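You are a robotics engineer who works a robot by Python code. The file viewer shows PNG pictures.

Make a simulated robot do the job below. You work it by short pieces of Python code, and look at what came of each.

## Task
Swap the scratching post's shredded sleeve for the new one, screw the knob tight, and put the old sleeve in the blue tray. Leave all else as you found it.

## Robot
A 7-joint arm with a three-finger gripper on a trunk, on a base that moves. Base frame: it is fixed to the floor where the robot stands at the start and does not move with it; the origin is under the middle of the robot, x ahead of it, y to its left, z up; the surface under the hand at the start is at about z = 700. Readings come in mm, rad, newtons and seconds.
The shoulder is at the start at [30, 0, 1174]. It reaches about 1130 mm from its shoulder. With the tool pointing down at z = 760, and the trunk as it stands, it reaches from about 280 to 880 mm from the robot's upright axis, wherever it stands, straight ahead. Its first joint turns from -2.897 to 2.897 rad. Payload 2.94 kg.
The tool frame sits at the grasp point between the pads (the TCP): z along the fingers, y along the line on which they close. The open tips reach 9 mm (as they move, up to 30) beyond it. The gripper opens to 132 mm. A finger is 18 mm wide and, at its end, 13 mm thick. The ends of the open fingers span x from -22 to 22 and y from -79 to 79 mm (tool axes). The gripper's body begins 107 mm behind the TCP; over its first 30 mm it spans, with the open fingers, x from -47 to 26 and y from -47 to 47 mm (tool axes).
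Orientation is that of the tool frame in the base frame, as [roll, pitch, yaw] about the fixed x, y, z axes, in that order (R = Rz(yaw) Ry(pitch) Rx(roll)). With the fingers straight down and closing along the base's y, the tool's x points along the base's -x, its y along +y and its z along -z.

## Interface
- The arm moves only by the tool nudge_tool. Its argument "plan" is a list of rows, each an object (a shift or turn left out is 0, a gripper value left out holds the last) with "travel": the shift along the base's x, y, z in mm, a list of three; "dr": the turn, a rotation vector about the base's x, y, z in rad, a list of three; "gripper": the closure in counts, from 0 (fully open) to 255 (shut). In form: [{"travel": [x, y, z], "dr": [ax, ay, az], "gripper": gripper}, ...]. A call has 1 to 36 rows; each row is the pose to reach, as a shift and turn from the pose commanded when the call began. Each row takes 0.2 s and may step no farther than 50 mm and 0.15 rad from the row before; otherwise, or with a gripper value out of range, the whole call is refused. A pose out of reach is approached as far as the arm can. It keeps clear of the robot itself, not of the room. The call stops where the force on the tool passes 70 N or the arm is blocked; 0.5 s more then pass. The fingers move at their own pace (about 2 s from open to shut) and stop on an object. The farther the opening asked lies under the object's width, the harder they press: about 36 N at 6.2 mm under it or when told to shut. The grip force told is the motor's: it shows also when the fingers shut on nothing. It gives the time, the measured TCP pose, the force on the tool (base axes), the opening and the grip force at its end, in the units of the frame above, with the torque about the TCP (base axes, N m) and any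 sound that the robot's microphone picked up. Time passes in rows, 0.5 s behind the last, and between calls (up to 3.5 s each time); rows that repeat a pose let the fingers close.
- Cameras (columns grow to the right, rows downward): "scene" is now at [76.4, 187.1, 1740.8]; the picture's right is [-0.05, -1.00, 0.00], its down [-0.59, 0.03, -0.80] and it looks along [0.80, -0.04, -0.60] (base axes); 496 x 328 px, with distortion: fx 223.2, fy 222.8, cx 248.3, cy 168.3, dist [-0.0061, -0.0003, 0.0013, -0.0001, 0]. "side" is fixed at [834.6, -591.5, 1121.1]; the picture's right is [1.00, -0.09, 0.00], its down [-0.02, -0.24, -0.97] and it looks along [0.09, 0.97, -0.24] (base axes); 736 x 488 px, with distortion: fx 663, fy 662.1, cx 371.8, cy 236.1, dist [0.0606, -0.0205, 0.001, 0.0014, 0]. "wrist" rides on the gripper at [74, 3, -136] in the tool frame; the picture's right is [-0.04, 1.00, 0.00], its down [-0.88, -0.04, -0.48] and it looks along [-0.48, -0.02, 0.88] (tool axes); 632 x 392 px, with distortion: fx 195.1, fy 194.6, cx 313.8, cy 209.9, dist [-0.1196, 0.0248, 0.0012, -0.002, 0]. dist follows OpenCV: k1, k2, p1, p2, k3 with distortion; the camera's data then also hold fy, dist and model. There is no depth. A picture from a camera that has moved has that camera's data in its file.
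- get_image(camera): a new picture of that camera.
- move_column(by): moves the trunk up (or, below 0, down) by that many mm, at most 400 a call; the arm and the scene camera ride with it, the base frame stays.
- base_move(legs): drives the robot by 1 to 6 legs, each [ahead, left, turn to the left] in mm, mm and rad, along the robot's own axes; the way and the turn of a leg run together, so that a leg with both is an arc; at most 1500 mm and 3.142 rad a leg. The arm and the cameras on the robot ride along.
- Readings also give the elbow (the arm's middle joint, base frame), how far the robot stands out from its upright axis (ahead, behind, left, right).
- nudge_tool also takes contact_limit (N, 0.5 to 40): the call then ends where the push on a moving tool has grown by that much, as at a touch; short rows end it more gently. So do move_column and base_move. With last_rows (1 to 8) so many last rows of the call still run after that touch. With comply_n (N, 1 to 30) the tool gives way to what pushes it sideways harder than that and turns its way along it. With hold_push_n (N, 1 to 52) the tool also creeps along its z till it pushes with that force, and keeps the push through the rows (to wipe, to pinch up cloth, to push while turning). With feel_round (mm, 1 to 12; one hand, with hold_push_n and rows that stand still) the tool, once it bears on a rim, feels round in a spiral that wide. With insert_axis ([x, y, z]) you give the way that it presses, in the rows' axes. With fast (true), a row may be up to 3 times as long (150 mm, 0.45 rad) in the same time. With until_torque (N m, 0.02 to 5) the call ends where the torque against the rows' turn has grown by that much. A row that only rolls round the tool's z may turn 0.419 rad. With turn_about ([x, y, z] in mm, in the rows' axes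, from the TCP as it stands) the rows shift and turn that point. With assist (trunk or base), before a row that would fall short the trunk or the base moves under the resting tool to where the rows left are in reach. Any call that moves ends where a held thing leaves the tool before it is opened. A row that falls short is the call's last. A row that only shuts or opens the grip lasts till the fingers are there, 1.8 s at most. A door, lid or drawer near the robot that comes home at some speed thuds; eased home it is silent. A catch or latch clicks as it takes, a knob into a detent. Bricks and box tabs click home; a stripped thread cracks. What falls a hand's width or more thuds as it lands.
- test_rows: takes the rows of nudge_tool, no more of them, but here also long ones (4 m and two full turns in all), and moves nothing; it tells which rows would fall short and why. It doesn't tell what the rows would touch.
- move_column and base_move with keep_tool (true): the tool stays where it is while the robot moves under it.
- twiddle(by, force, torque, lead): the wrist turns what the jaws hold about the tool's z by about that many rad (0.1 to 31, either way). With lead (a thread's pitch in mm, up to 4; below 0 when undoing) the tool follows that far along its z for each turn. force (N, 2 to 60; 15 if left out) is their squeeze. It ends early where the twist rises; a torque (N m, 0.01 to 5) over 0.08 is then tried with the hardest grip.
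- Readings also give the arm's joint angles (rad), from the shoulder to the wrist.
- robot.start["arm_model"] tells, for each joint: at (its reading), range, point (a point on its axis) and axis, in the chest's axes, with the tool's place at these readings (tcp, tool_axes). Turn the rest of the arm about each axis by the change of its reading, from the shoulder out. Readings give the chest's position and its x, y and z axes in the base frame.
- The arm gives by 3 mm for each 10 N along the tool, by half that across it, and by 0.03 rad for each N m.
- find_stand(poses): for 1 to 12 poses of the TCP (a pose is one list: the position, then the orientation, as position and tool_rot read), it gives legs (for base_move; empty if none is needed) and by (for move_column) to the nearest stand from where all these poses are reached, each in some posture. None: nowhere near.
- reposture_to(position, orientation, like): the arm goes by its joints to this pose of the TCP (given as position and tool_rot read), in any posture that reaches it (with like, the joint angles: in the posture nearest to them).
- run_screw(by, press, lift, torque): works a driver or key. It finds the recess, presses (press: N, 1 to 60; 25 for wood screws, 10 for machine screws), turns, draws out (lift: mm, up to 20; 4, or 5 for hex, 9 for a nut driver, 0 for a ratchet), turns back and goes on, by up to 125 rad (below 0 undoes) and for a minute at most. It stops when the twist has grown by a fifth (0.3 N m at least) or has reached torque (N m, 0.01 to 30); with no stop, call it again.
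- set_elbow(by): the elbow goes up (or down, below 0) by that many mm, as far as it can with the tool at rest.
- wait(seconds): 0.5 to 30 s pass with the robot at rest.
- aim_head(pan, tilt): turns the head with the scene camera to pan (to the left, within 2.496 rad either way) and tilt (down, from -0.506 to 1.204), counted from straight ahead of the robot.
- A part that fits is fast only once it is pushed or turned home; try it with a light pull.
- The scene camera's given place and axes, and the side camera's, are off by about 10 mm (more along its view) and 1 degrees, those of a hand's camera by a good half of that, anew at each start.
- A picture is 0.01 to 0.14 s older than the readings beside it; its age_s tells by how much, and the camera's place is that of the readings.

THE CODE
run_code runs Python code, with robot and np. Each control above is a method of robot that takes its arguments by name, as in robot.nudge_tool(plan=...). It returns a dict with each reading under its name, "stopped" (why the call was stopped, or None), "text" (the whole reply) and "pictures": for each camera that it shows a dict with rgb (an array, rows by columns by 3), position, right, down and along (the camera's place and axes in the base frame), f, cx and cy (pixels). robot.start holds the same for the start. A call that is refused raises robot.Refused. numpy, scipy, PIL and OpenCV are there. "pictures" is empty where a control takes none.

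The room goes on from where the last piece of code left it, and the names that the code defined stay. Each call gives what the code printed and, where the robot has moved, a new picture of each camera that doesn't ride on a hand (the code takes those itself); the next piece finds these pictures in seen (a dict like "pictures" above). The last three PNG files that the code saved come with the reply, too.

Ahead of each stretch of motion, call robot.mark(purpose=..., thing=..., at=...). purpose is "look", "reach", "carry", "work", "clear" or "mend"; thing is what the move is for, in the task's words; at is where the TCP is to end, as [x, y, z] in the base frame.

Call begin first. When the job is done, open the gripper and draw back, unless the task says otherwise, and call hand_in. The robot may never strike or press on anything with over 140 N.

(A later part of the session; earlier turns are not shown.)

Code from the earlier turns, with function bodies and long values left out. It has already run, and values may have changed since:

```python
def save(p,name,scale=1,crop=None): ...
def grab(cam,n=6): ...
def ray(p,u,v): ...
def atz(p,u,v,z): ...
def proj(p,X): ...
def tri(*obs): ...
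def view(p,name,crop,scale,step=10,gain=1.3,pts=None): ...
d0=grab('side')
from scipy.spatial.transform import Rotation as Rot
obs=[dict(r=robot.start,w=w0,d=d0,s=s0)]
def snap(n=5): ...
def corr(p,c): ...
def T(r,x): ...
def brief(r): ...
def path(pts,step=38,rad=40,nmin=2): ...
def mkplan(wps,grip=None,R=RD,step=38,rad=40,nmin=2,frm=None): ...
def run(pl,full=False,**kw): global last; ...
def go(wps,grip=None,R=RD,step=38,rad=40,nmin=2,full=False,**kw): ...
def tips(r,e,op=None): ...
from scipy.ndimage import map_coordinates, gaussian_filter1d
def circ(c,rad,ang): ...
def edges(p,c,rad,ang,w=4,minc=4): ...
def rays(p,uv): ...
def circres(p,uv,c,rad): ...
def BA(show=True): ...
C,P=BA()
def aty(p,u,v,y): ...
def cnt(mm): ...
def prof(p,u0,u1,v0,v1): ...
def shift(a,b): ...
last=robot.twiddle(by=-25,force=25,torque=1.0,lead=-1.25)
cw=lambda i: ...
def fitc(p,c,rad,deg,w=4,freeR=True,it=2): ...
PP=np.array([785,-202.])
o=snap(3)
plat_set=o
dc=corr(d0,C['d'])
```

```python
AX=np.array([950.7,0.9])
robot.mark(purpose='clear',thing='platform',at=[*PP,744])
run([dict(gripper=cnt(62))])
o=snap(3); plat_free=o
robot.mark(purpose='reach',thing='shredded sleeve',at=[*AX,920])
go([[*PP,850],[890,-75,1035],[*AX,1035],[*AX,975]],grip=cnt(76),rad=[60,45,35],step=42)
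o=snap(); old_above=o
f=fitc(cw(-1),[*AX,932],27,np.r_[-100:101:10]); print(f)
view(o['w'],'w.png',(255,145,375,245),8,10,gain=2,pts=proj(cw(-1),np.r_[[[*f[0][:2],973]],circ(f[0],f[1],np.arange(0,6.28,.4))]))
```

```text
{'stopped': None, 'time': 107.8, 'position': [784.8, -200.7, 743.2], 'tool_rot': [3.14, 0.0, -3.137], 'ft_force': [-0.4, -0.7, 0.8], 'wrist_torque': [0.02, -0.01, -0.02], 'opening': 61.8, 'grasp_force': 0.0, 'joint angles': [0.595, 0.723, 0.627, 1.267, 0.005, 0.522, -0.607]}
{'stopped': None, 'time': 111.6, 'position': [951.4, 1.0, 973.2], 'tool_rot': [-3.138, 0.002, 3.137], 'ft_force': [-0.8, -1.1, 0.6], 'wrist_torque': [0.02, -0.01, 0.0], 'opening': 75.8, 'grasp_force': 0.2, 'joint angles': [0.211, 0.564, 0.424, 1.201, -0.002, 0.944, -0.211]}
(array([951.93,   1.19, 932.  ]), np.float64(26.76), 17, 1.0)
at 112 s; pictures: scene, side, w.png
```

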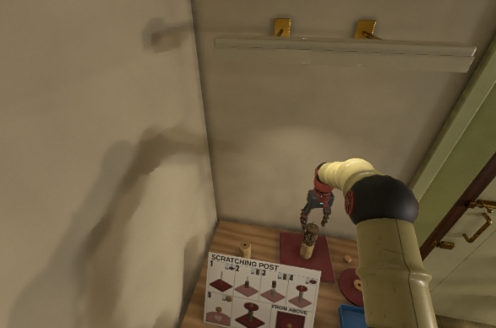

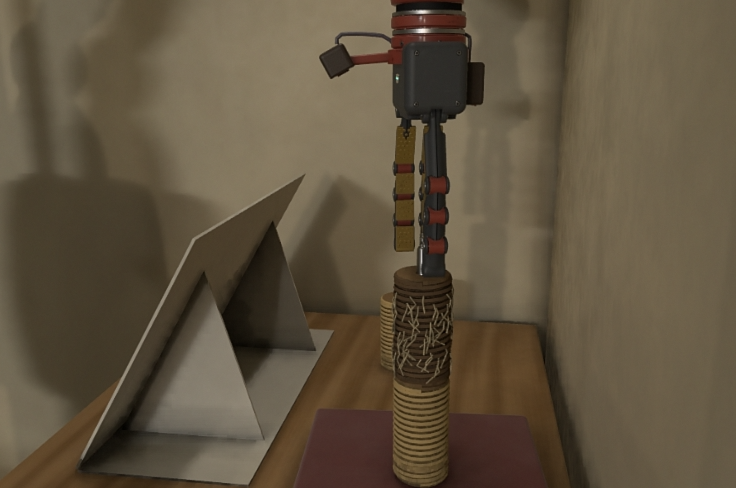

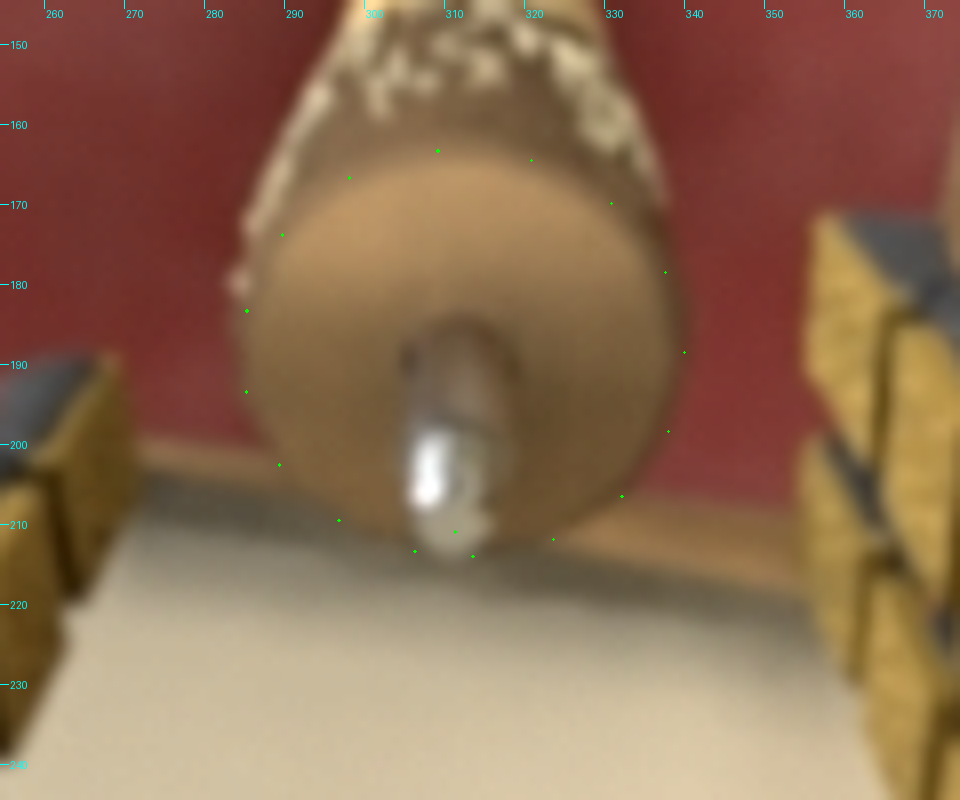

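```python
run([dict(travel=[0,0,-z]) for z in (6,17,31,44,51,53)])
o=snap(3)
run([dict(gripper=255)])
o=snap(3); old_grip=o
TP=np.array([591,-127.])
robot.mark(purpose='carry',thing='shredded sleeve',at=[*TP,796])
p=np.array(last['position'])
go([p+[0,0,168]],R=None,step=16)
o=snap(); old_up=o
view(o['d'],'d.png',(340,60,510,420),3,20)
view(o['w'],'w.png',(255,125,375,265),8,10,gain=2)
```

```text
{'stopped': None, 'time': 113.1, 'position': [952.1, -0.1, 921.6], 'tool_rot': [-3.138, 0.0, 3.137], 'ft_force': [0.4, 0.1, 0.5], 'wrist_torque': [0.01, 0.0, -0.03], 'opening': 75.8, 'grasp_force': 0.1, 'joint angles': [0.213, 0.62, 0.454, 1.189, -0.002, 0.871, -0.211]}
{'stopped': None, 'time': 114.9, 'position': [952.5, -0.1, 921.2], 'tool_rot': [-3.141, -0.004, 3.135], 'ft_force': [0.0, 1.1, -0.2], 'wrist_torque': [-0.01, 0.03, 0.01], 'opening': 54.5, 'grasp_force': 34.7, 'joint angles': [0.213, 0.625, 0.452, 1.185, -0.002, 0.878, -0.213]}
{'stopped': None, 'time': 117.8, 'position': [951.9, 0.3, 1089.2], 'tool_rot': [-3.141, -0.004, 3.135], 'ft_force': [0.3, 0.4, -1.7], 'wrist_torque': [0.0, 0.0, -0.01], 'opening': 54.5, 'grasp_force': 34.8, 'joint angles': [0.213, 0.487, 0.335, 1.171, -0.002, 1.147, -0.213]}
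at 118 s; pictures: scene, side, d.png, w.png
```

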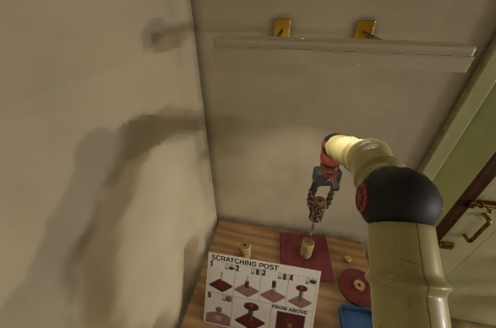

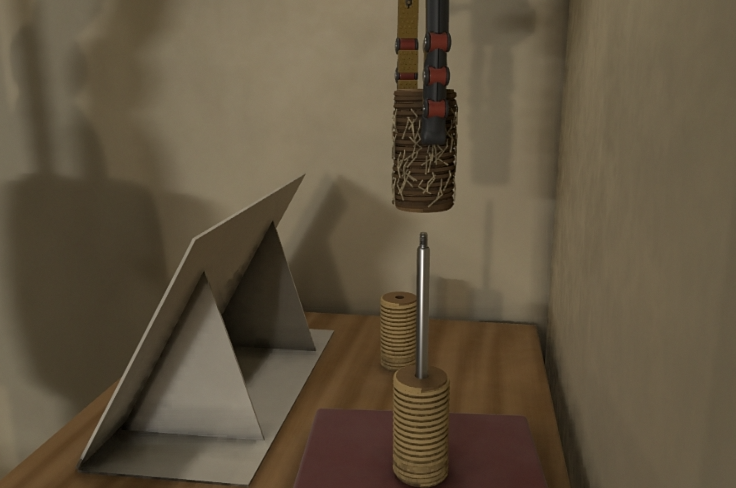

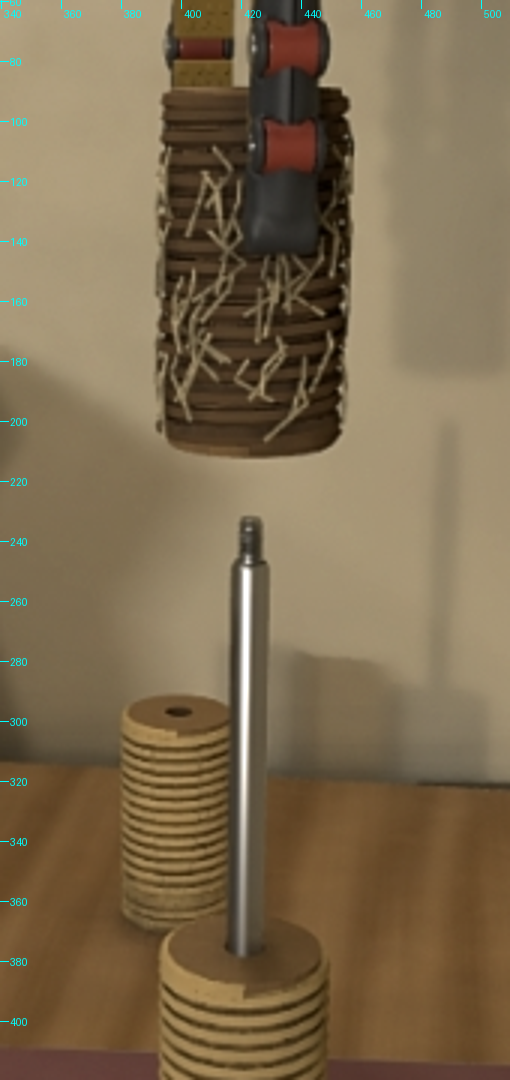

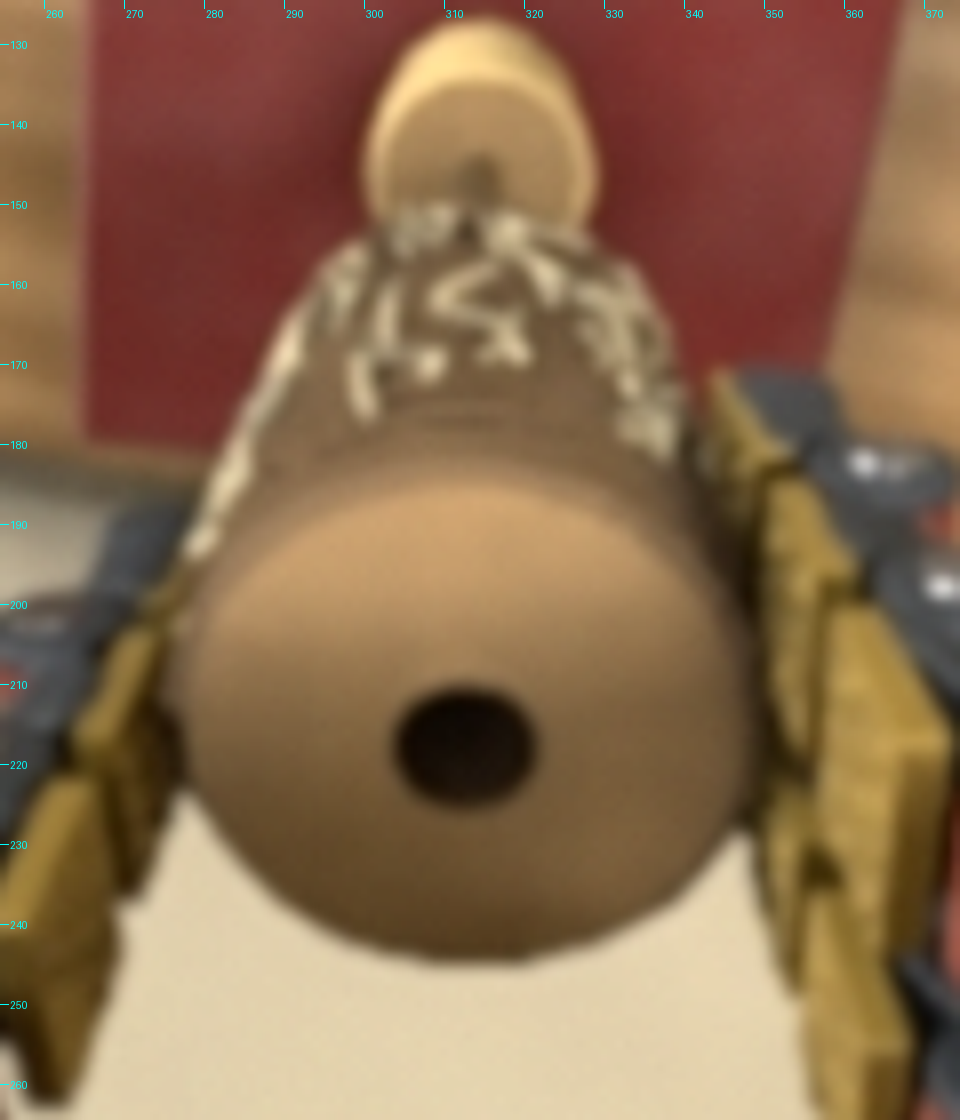

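```python
pl=mkplan([[830,-90,1088],[*TP,950],[*TP,812]],rad=[70,90],step=42)
print(len(pl),robot.test_rows(plan=pl)['text'])
run(pl)
o=snap(2); save(o['w'],'w0.png',2)
run([dict(travel=[0,0,-z]) for z in np.arange(3,25,3.)],contact_limit=4)
o=snap(3); save(o['w'],'w.png',2)
view(old_up['d'],'d.png',(370,280,440,390),9,10)
```

```text
16 every row is in reach
{'stopped': None, 'time': 122.3, 'position': [591.5, -126.6, 812.3], 'tool_rot': [-3.139, 0.0, -3.137], 'ft_force': [-0.5, 0.4, -0.9], 'wrist_torque': [-0.01, -0.03, 0.0], 'opening': 54.5, 'grasp_force': 34.4, 'joint angles': [0.71, 0.215, 0.841, 1.796, 0.003, 0.283, -0.723]}
{'stopped': "stopped in row 8: the force on the tool changed by as much as was asked; the commanded pose now lies on the row's line, as far along as the tool got", 'time': 124.4, 'position': [592.1, -126.3, 794.6], 'tool_rot': [-3.139, 0.0, -3.137], 'ft_force': [0.2, 0.3, -0.2], 'wrist_torque': [-0.04, 0.0, 0.02], 'opening': 54.5, 'grasp_force': 35.3, 'joint angles': [0.712, 0.251, 0.859, 1.773, 0.003, 0.253, -0.724]}
at 124 s; pictures: scene, side, w0.png, w.png, d.png
```

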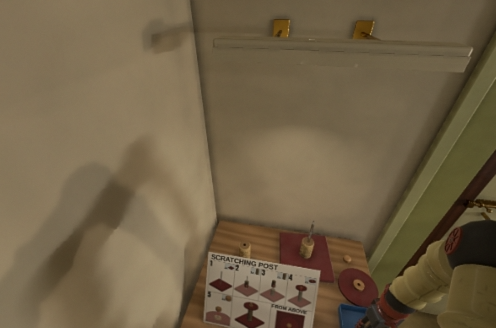

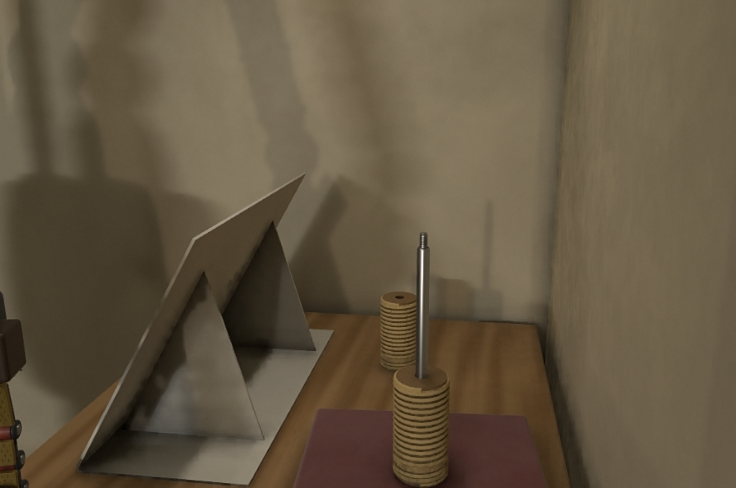

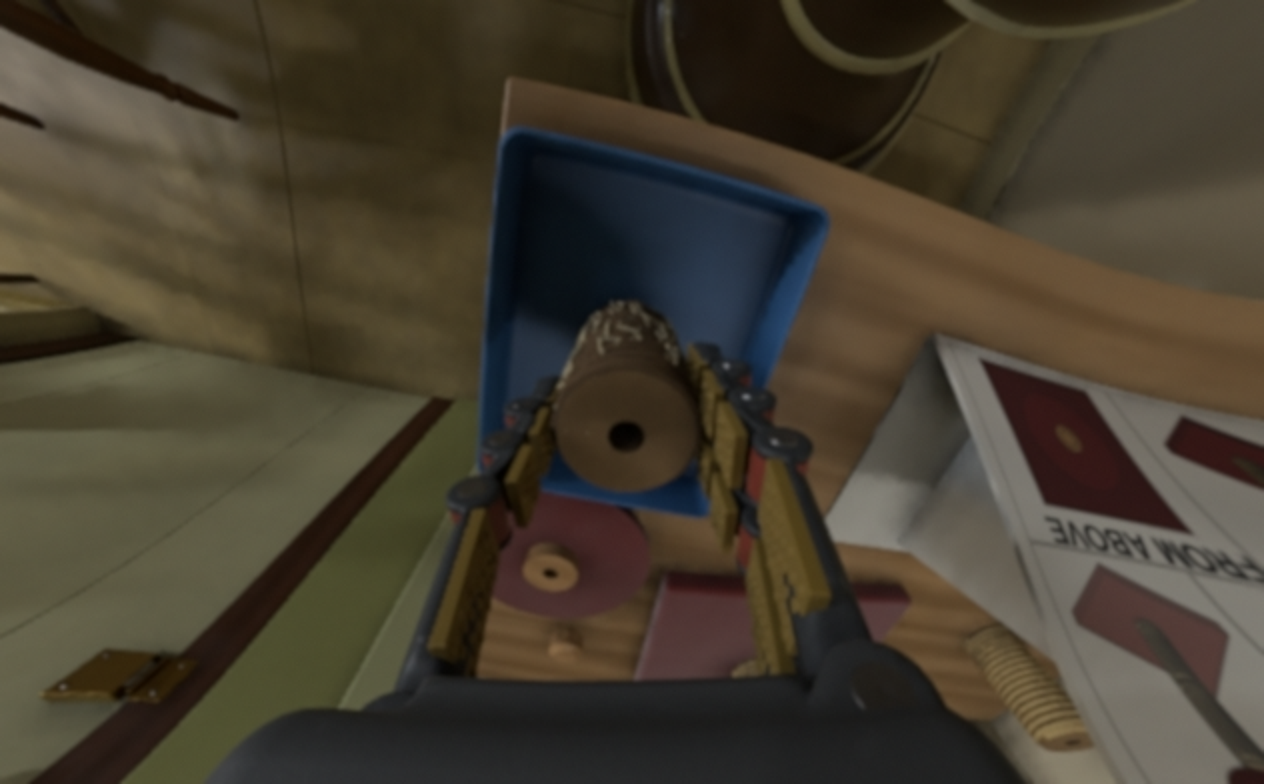

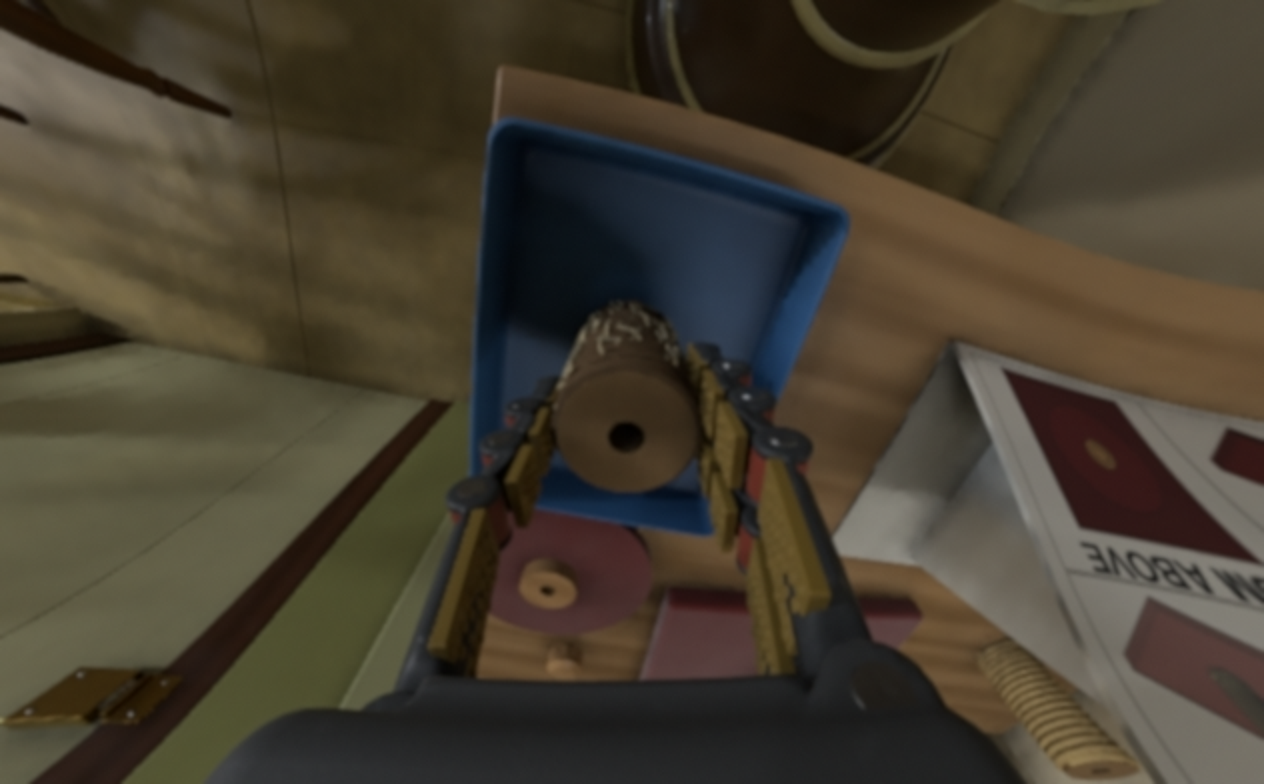

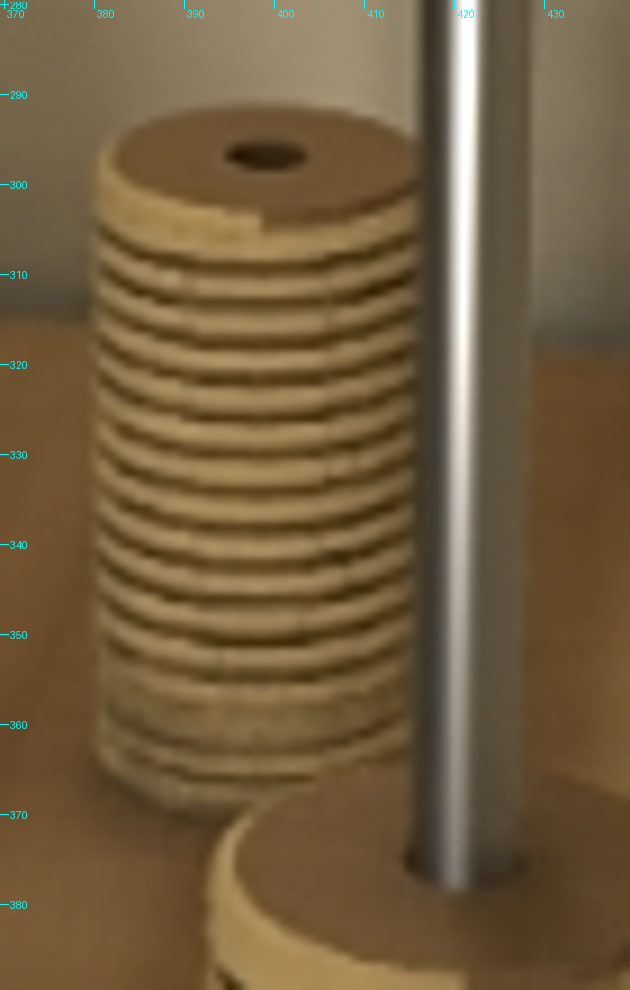

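```python
NP=tri((corr(old_up['d'],C['d']),399,296.8),(cw(1),369.5,221.3),(cw(2),467.3,159.7)); print(NP); NP=NP[0][:2]
robot.mark(purpose='clear',thing='shredded sleeve',at=[*TP,795])
run([dict(gripper=cnt(76))])
robot.mark(purpose='reach',thing='new sleeve',at=[*NP,793])
p=np.array(last['position'])
pl=mkplan([[p[0],p[1],900],[660,-60,1045],[*NP,1045],[*NP,850]],rad=[45,60,90],step=46)
print(len(pl),robot.test_rows(plan=pl)['text'])
run(pl)
o=snap(); new_above=o
f=fitc(cw(-1),[*NP,805],6.7,np.r_[0:360:20]); print(f)
view(o['w'],'w.png',(255,145,375,245),8,10,gain=1.5,pts=proj(cw(-1),circ(f[0],f[1],np.arange(0,6.28,.4))))
save(o['w'],'w0.png',2)
```

```text
(array([971.7, 302.4, 802.8]), [0.6, 0.6, 0.6])
{'stopped': None, 'time': 125.4, 'position': [591.9, -125.9, 795.0], 'tool_rot': [-3.139, -0.001, -3.137], 'ft_force': [-0.6, 0.2, 0.5], 'wrist_torque': [-0.02, 0.0, 0.02], 'opening': 75.6, 'grasp_force': 0.1, 'joint angles': [0.71, 0.251, 0.857, 1.773, 0.002, 0.257, -0.723]}
22 every row is in reach
{'stopped': None, 'time': 131.0, 'position': [970.3, 302.8, 849.8], 'tool_rot': [-3.139, 0.005, -3.139], 'ft_force': [-0.7, -1.0, 0.0], 'wrist_torque': [0.01, 0.0, 0.0], 'opening': 75.6, 'grasp_force': 0.2, 'joint angles': [-0.218, 0.759, 0.459, 1.103, -0.005, 0.808, 0.213]}
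(array([972.31, 301.36, 805.  ]), np.float64(5.95), 18, 0.07)
at 131 s; pictures: scene, side, w.png, w0.png
```

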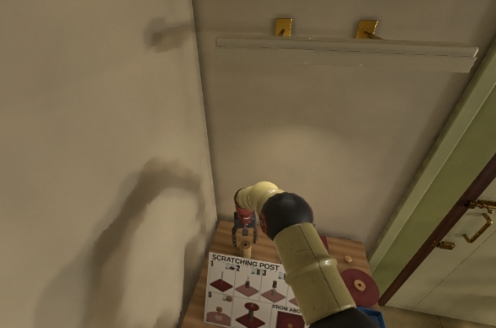

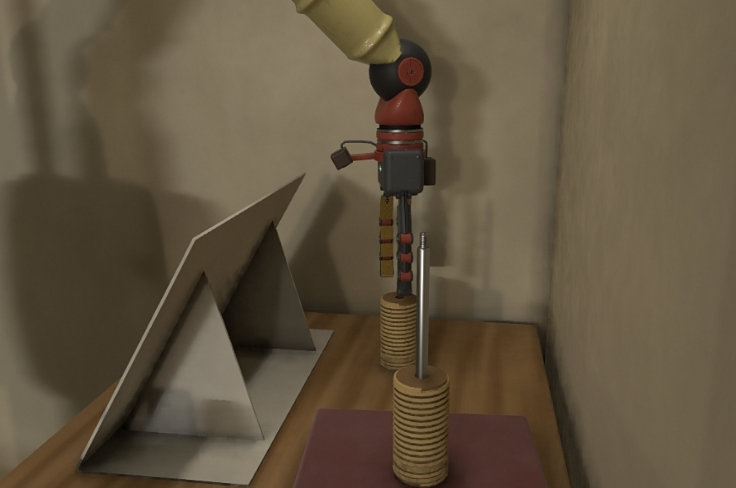

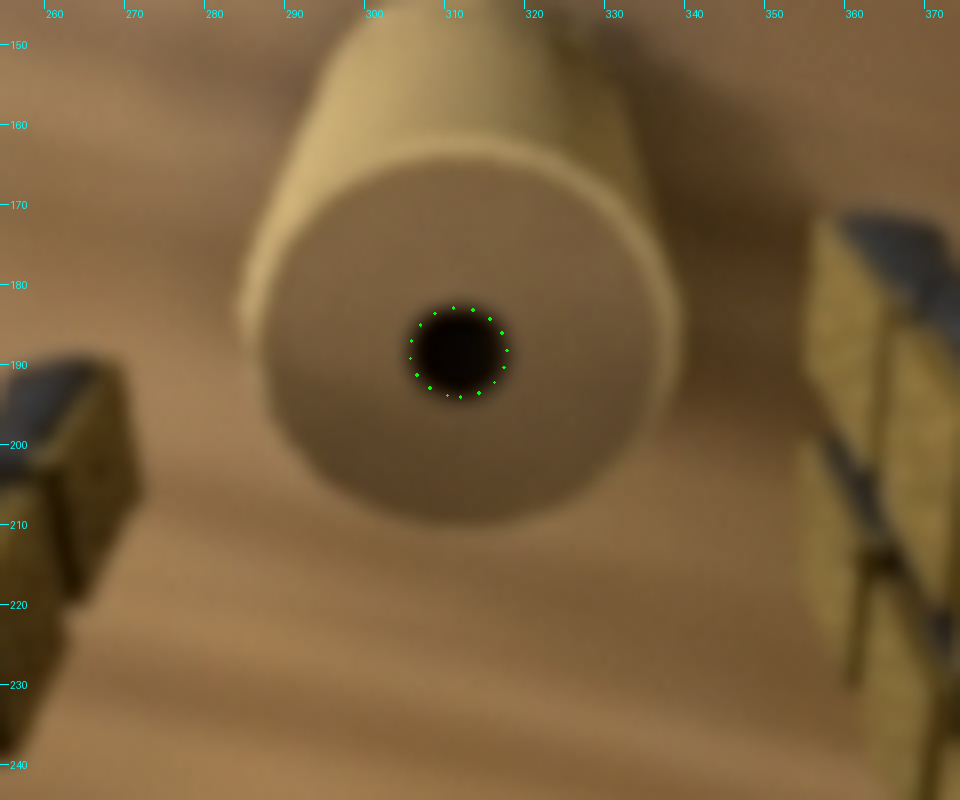

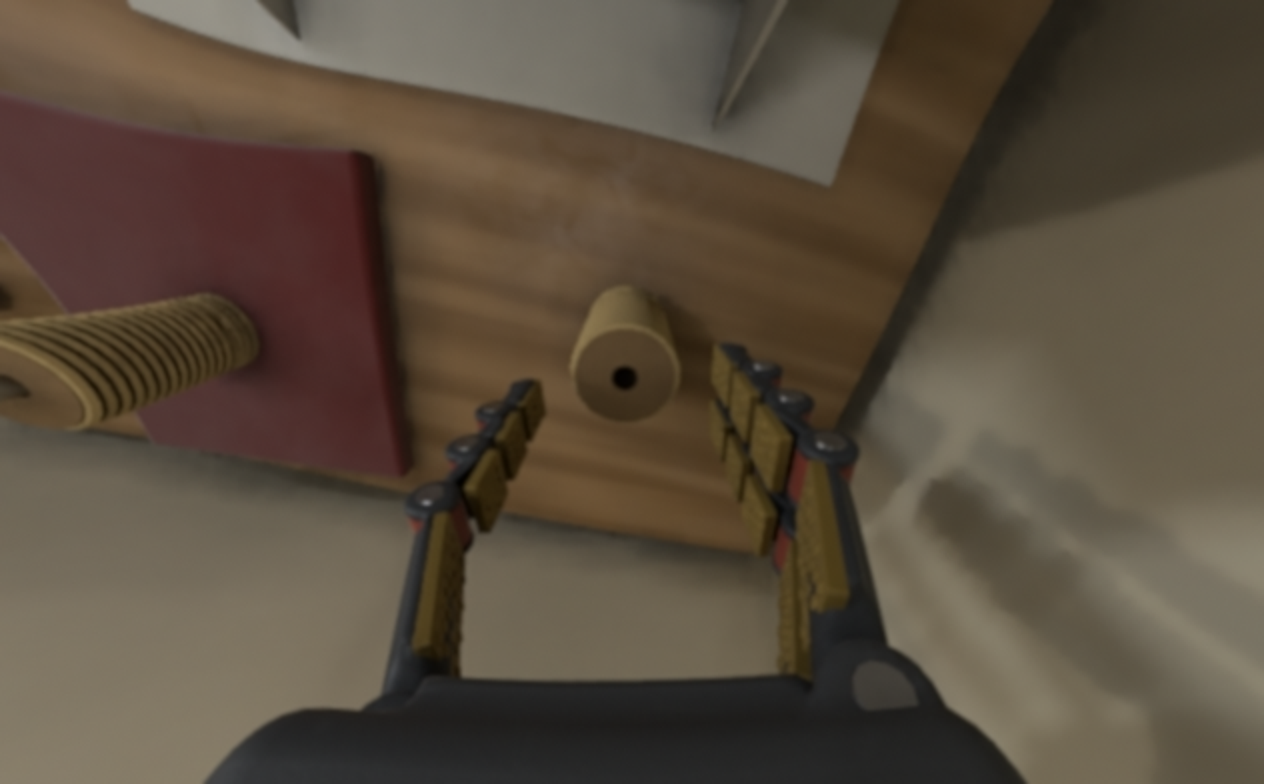

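```python
go([[972.4,301.4,792]],step=16)
o=snap(3); print(fitc(cw(-1),[972.4,301.4,803.5],6.2,np.r_[0:360:20]))
run([dict(gripper=255)])
o=snap(3); new_grip=o; print(fitc(cw(-1),[972.4,301.4,803.5],6.2,np.r_[0:360:20]))
robot.mark(purpose='carry',thing='new sleeve',at=[951.8,0.3,921])
p=np.array(last['position'])
pl=mkplan([[p[0],p[1],900],[960,130,1105],[951.8,0.3,1105],[951.8,0.3,1082]],rad=[70,65,20],step=40,R=None)
print(len(pl),robot.test_rows(plan=pl)['text'])
run(pl)
o=snap(); new_up=o
view(o['d'],'d.png',(380,80,470,260),6,10)
view(old_up['d'],'d0.png',(380,80,470,260),6,10)
view(o['w'],'w.png',(255,125,375,265),8,10,gain=1.6)
```

```text
{'stopped': None, 'time': 132.6, 'position': [972.8, 301.2, 791.3], 'tool_rot': [3.138, 0.002, 3.135], 'ft_force': [0.1, 0.0, 0.1], 'wrist_torque': [0.03, -0.01, 0.01], 'opening': 75.6, 'grasp_force': 0.0, 'joint angles': [-0.213, 0.852, 0.471, 1.056, 0.005, 0.752, 0.209]}
(array([972.02, 301.04, 803.5 ]), np.float64(6.3), 18, 0.08)
{'stopped': None, 'time': 134.1, 'position': [972.7, 300.8, 791.6], 'tool_rot': [3.14, -0.001, 3.137], 'ft_force': [0.5, 0.5, -0.5], 'wrist_torque': [0.04, -0.04, 0.01], 'opening': 54.1, 'grasp_force': 35.1, 'joint angles': [-0.213, 0.853, 0.469, 1.054, 0.003, 0.759, 0.209]}
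(array([971.83, 301.54, 803.5 ]), np.float64(6.27), 18, 0.06)
15 every row is in reach
{'stopped': None, 'time': 138.1, 'position': [952.8, -0.3, 1083.6], 'tool_rot': [3.141, 0.001, 3.136], 'ft_force': [0.4, 0.5, -1.7], 'wrist_torque': [0.0, -0.02, -0.03], 'opening': 54.1, 'grasp_force': 35.1, 'joint angles': [0.215, 0.49, 0.34, 1.175, 0.003, 1.131, -0.216]}
at 138 s; pictures: scene, side, d.png, d0.png, w.png
```

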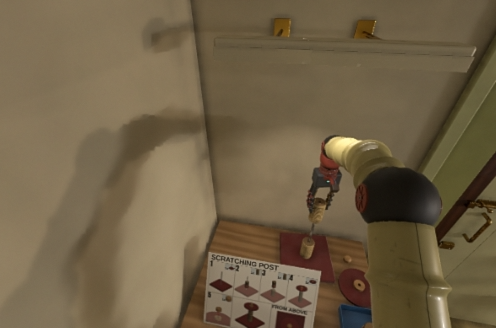

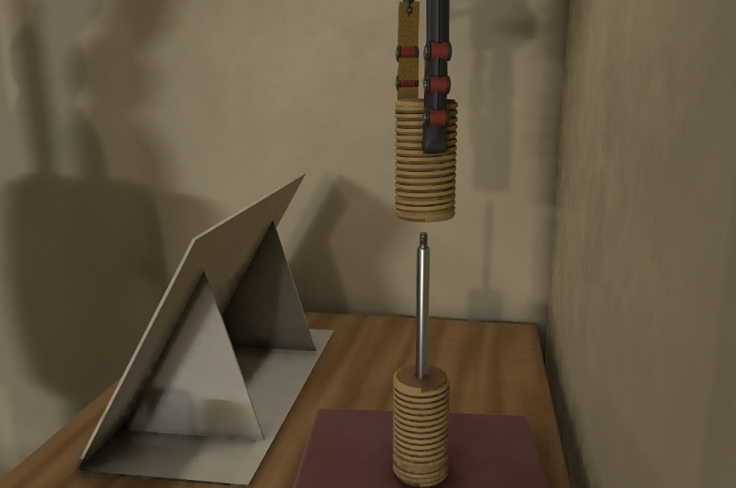

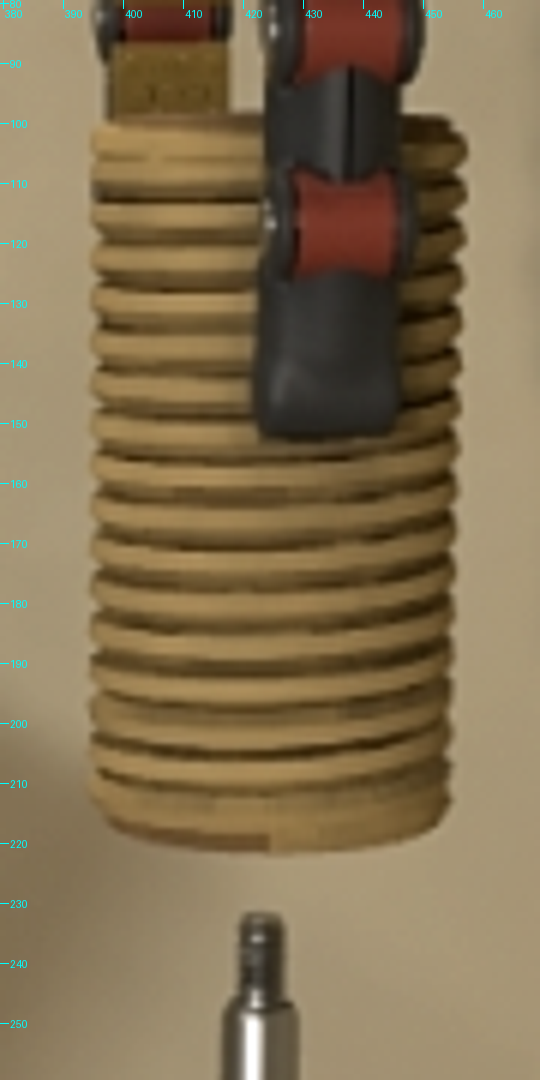

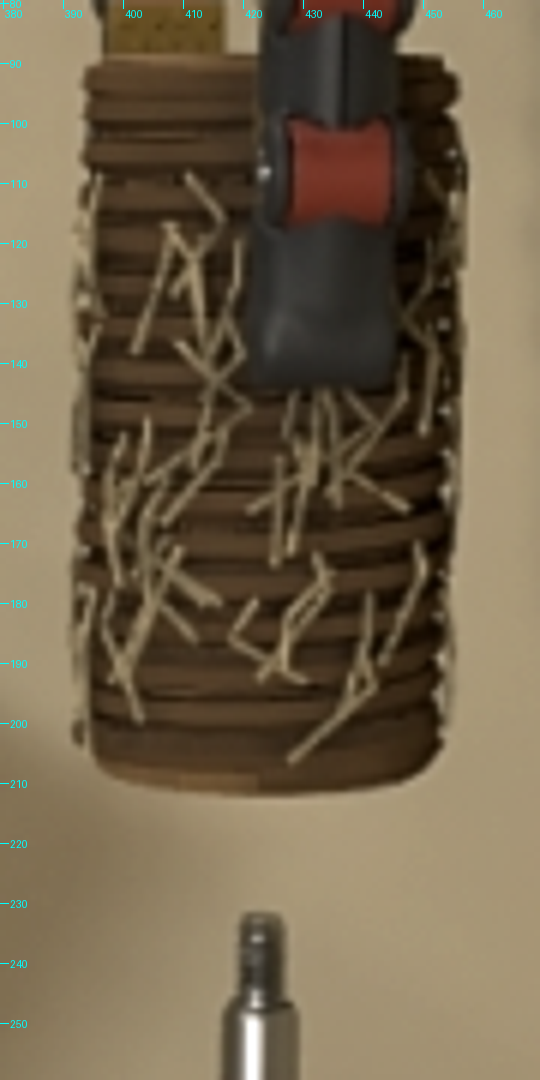

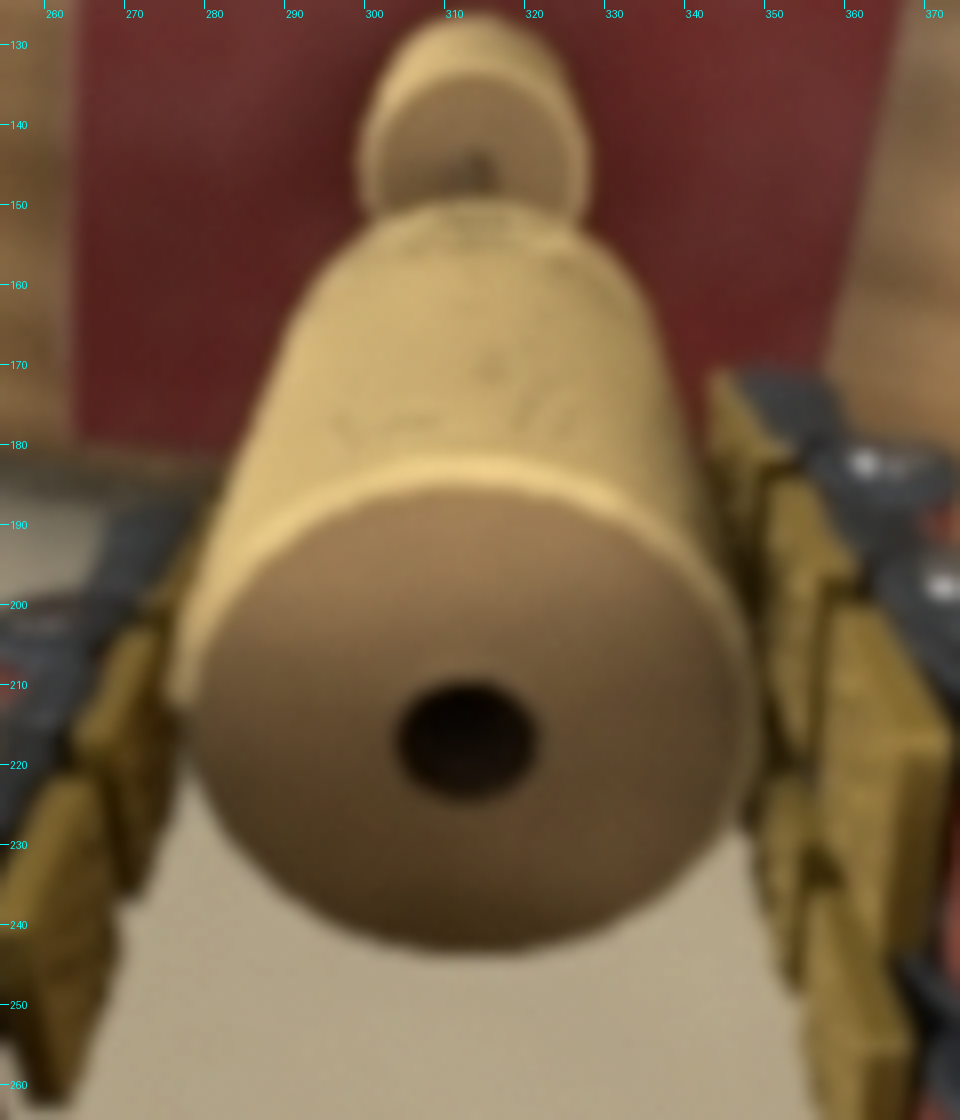

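```python
def cwo(o): return corr(o['w'],C['w'])
for o in (old_up,new_up):
    r=o['r']; wc=cwo(o)
    f=fitc(wc,[951,1,828],25,np.r_[100:261:10],w=1.5)
    h=fitc(wc,T(r,[0,0,-12]),6.2,np.r_[0:360:20])
    print(r['position'],r['tool_rot'],f,h,'bottom',(h[0]+T(r,[0,0,93])-T(r,[0,0,-12])).round(2))
def lr(p,v0,v1,u0,u1):
    a=p['rgb'][v0:v1].astype(float).mean(0); g=np.linalg.norm(gaussian_filter1d(a,1,axis=0,order=1),axis=1); out=[]
    for u in (u0,u1):
        i=u-4+g[u-4:u+5].argmax(); out.append(i+.5*(g[i-1]-g[i+1])/(g[i-1]-2*g[i]+g[i+1]))
    return np.array(out)
for v0,v1,u0,u1 in [(105,130,395,456),(190,212,395,454),(252,275,417,429),(325,360,415,428)]:
    e=lr(new_up['d'],v0,v1,u0,u1); print(e,aty(dc,e.mean(),(v0+v1)/2,.5))
```

```text
[951.9, 0.3, 1089.2] [-3.141, -0.004, 3.135] (array([950.78,   0.33, 828.  ]), np.float64(23.22), 10, 0.07) (array([ 950.91,    1.93, 1101.2 ]), np.float64(6.42), 18, 0.08) bottom [950.49   1.87 996.2 ]
[952.8, -0.3, 1083.6] [3.141, 0.001, 3.136] (array([949.84,   1.14, 828.  ]), np.float64(22.16), 12, 0.08) (array([ 951.  ,    2.73, 1095.6 ]), np.float64(6.25), 18, 0.09) bottom [951.11   2.79 990.6 ]
[395.16461998 456.44765676] [ 950.99656965    0.5        1078.69502777]
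[394.87295676 454.52091167] [ 951.35229247    0.5        1002.90756343]
[420.02289914 429.18619785] [952.25785307   0.5        942.81818403]
[419.02113249 424.90696892] [950.88295904   0.5        862.84134912]
at 138 s; pictures: none, as the robot has not moved
```

```python
zs=list(np.arange(4,41,4.))+list(np.arange(48,153,8.))+[156,159,162,165,168]
run([dict(travel=[-1.2,-.5,-z]) for z in zs],contact_limit=6)
o=snap(); 
view(o['d'],'d.png',(340,160,510,488),3,20)
view(o['w'],'w.png',(255,125,375,265),6,10,gain=1.6)
```

```text
{'stopped': "stopped in row 29: the force on the tool changed by as much as was asked; the commanded pose now lies on the row's line, as far along as the tool got", 'time': 146.0, 'position': [951.7, -0.1, 923.5], 'tool_rot': [3.141, 0.001, 3.136], 'ft_force': [0.1, 0.7, -0.1], 'wrist_torque': [0.01, -0.02, -0.01], 'opening': 54.1, 'grasp_force': 34.1, 'joint angles': [0.216, 0.618, 0.452, 1.19, 0.005, 0.874, -0.22]}
at 146 s; pictures: scene, side, d.png, w.png
```

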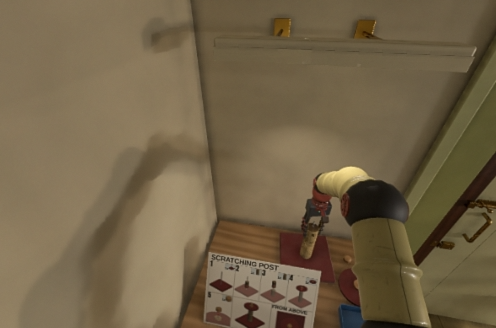

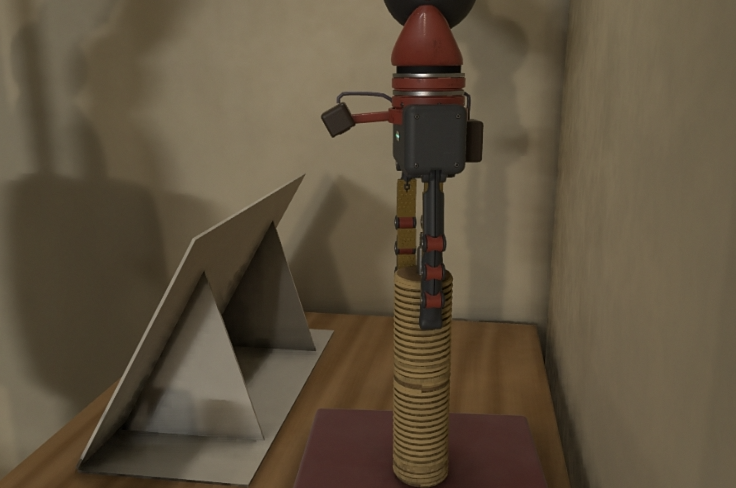

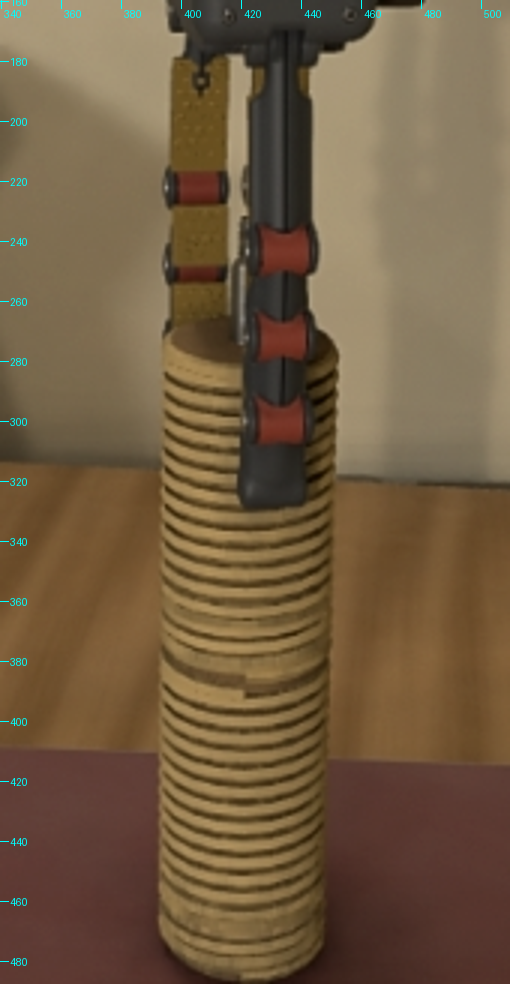

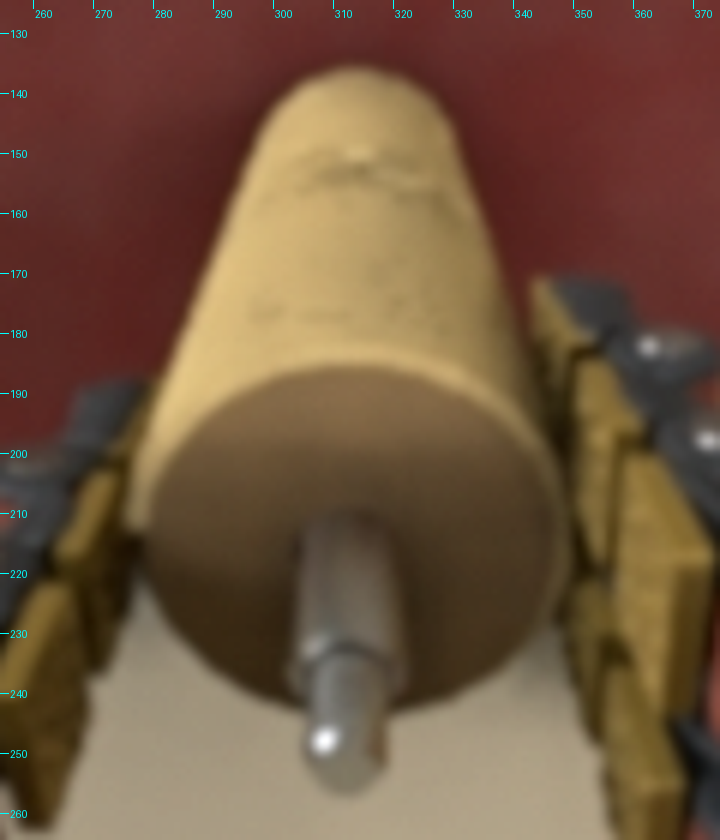

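```python
new_seat=o
robot.mark(purpose='clear',thing='new sleeve',at=[951.7,0,1030])
run([dict(gripper=cnt(72))])
p=np.array(last['position']); PP=np.array([785,-200.5])
robot.mark(purpose='reach',thing='platform',at=[*PP,744])
go([[p[0],p[1],1035],[890,-75,1035],[*PP,870],[*PP,772]],rad=[30,45,60],step=42)
o=snap()
f=fitc(cwo(o),[*PP,725.5],6.3,np.r_[0:360:20]); print(f)
def intool(o,X):
    # point in the picture's own camera frame, then in the tool frame
    p=o['w']; c=np.stack([p['right'],p['down'],p['along']])@(np.array(X)-p['position'])
    return CT+BT@c
R0=Rot.from_euler('xyz',obs[2]['r']['tool_rot']); BT=R0.inv().apply(np.stack([obs[2]['w'][k] for k in ('right','down','along')])).T
CT=R0.inv().apply(obs[2]['w']['position']-np.array(obs[2]['r']['position']))
print(CT,intool(o,f[0]))
g=fitc(cwo(plat_set),[*PP,725.5],6.3,np.r_[0:360:20]); print(g,intool(plat_set,g[0]))
print(np.array([Rot.from_euler('xyz',q['r']['tool_rot']).inv().apply(q['w']['position']-np.array(q['r']['position'])) for q in obs]).round(1).T)
view(o['w'],'w.png',(255,145,375,245),8,10,gain=1.5,pts=proj(cwo(o),circ(f[0],f[1],np.arange(0,6.28,.4))))
view(o['d'],'d.png',(370,220,480,400),6,10)
```

```text
{'stopped': None, 'time': 147.0, 'position': [950.5, -0.3, 922.6], 'tool_rot': [3.139, 0.001, 3.136], 'ft_force': [0.1, 0.1, -0.2], 'wrist_torque': [0.0, -0.03, -0.01], 'opening': 72.9, 'grasp_force': 0.0, 'joint angles': [0.216, 0.618, 0.454, 1.192, 0.005, 0.871, -0.22]}
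{'stopped': None, 'time': 150.4, 'position': [785.8, -199.6, 770.6], 'tool_rot': [3.139, 0.0, 3.136], 'ft_force': [0.6, 0.3, -0.6], 'wrist_torque': [-0.02, -0.02, -0.02], 'opening': 72.9, 'grasp_force': 0.1, 'joint angles': [0.597, 0.67, 0.62, 1.295, 0.009, 0.553, -0.604]}
(array([ 784.28, -198.66,  725.5 ]), np.float64(5.97), 18, 0.04)
[  74.38351824    2.64932958 -136.02221608] [ 1.7500882   0.3196939  44.84821908]
(array([ 784.99, -198.7 ,  725.5 ]), np.float64(6.07), 18, 0.17) [ 1.72316931  0.51129515 15.27016612]
[[  73.7   74.5   74.4   74.3   74.2   73.3   74.1   73.2   73.8   73.1
    73.7   73.4   73.9   74.3   75.2   72.9   72.8   74.    74.    73.9
    74.8   74.3   75.2   73.    74.1   73.7   74.    74.2   74.6]
 [   2.9    4.     2.6    1.9    2.5    3.     4.5    3.6    3.3    4.1
     4.4    4.     3.2    3.6    2.8    3.7    3.7    3.4    3.4    4.3
     3.7    3.2    2.1    2.5    1.9    2.8    4.5    2.8    2.6]
 [-135.4 -134.7 -136.  -134.7 -134.9 -135.7 -135.7 -137.5 -135.5 -134.7
  -134.2 -135.7 -135.3 -136.4 -136.4 -133.5 -133.6 -135.4 -136.  -135.3
  -135.  -135.2 -133.6 -135.2 -135.6 -134.7 -133.9 -135.6 -135.6]]
at 150 s; pictures: scene, side, w.png, d.png
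```

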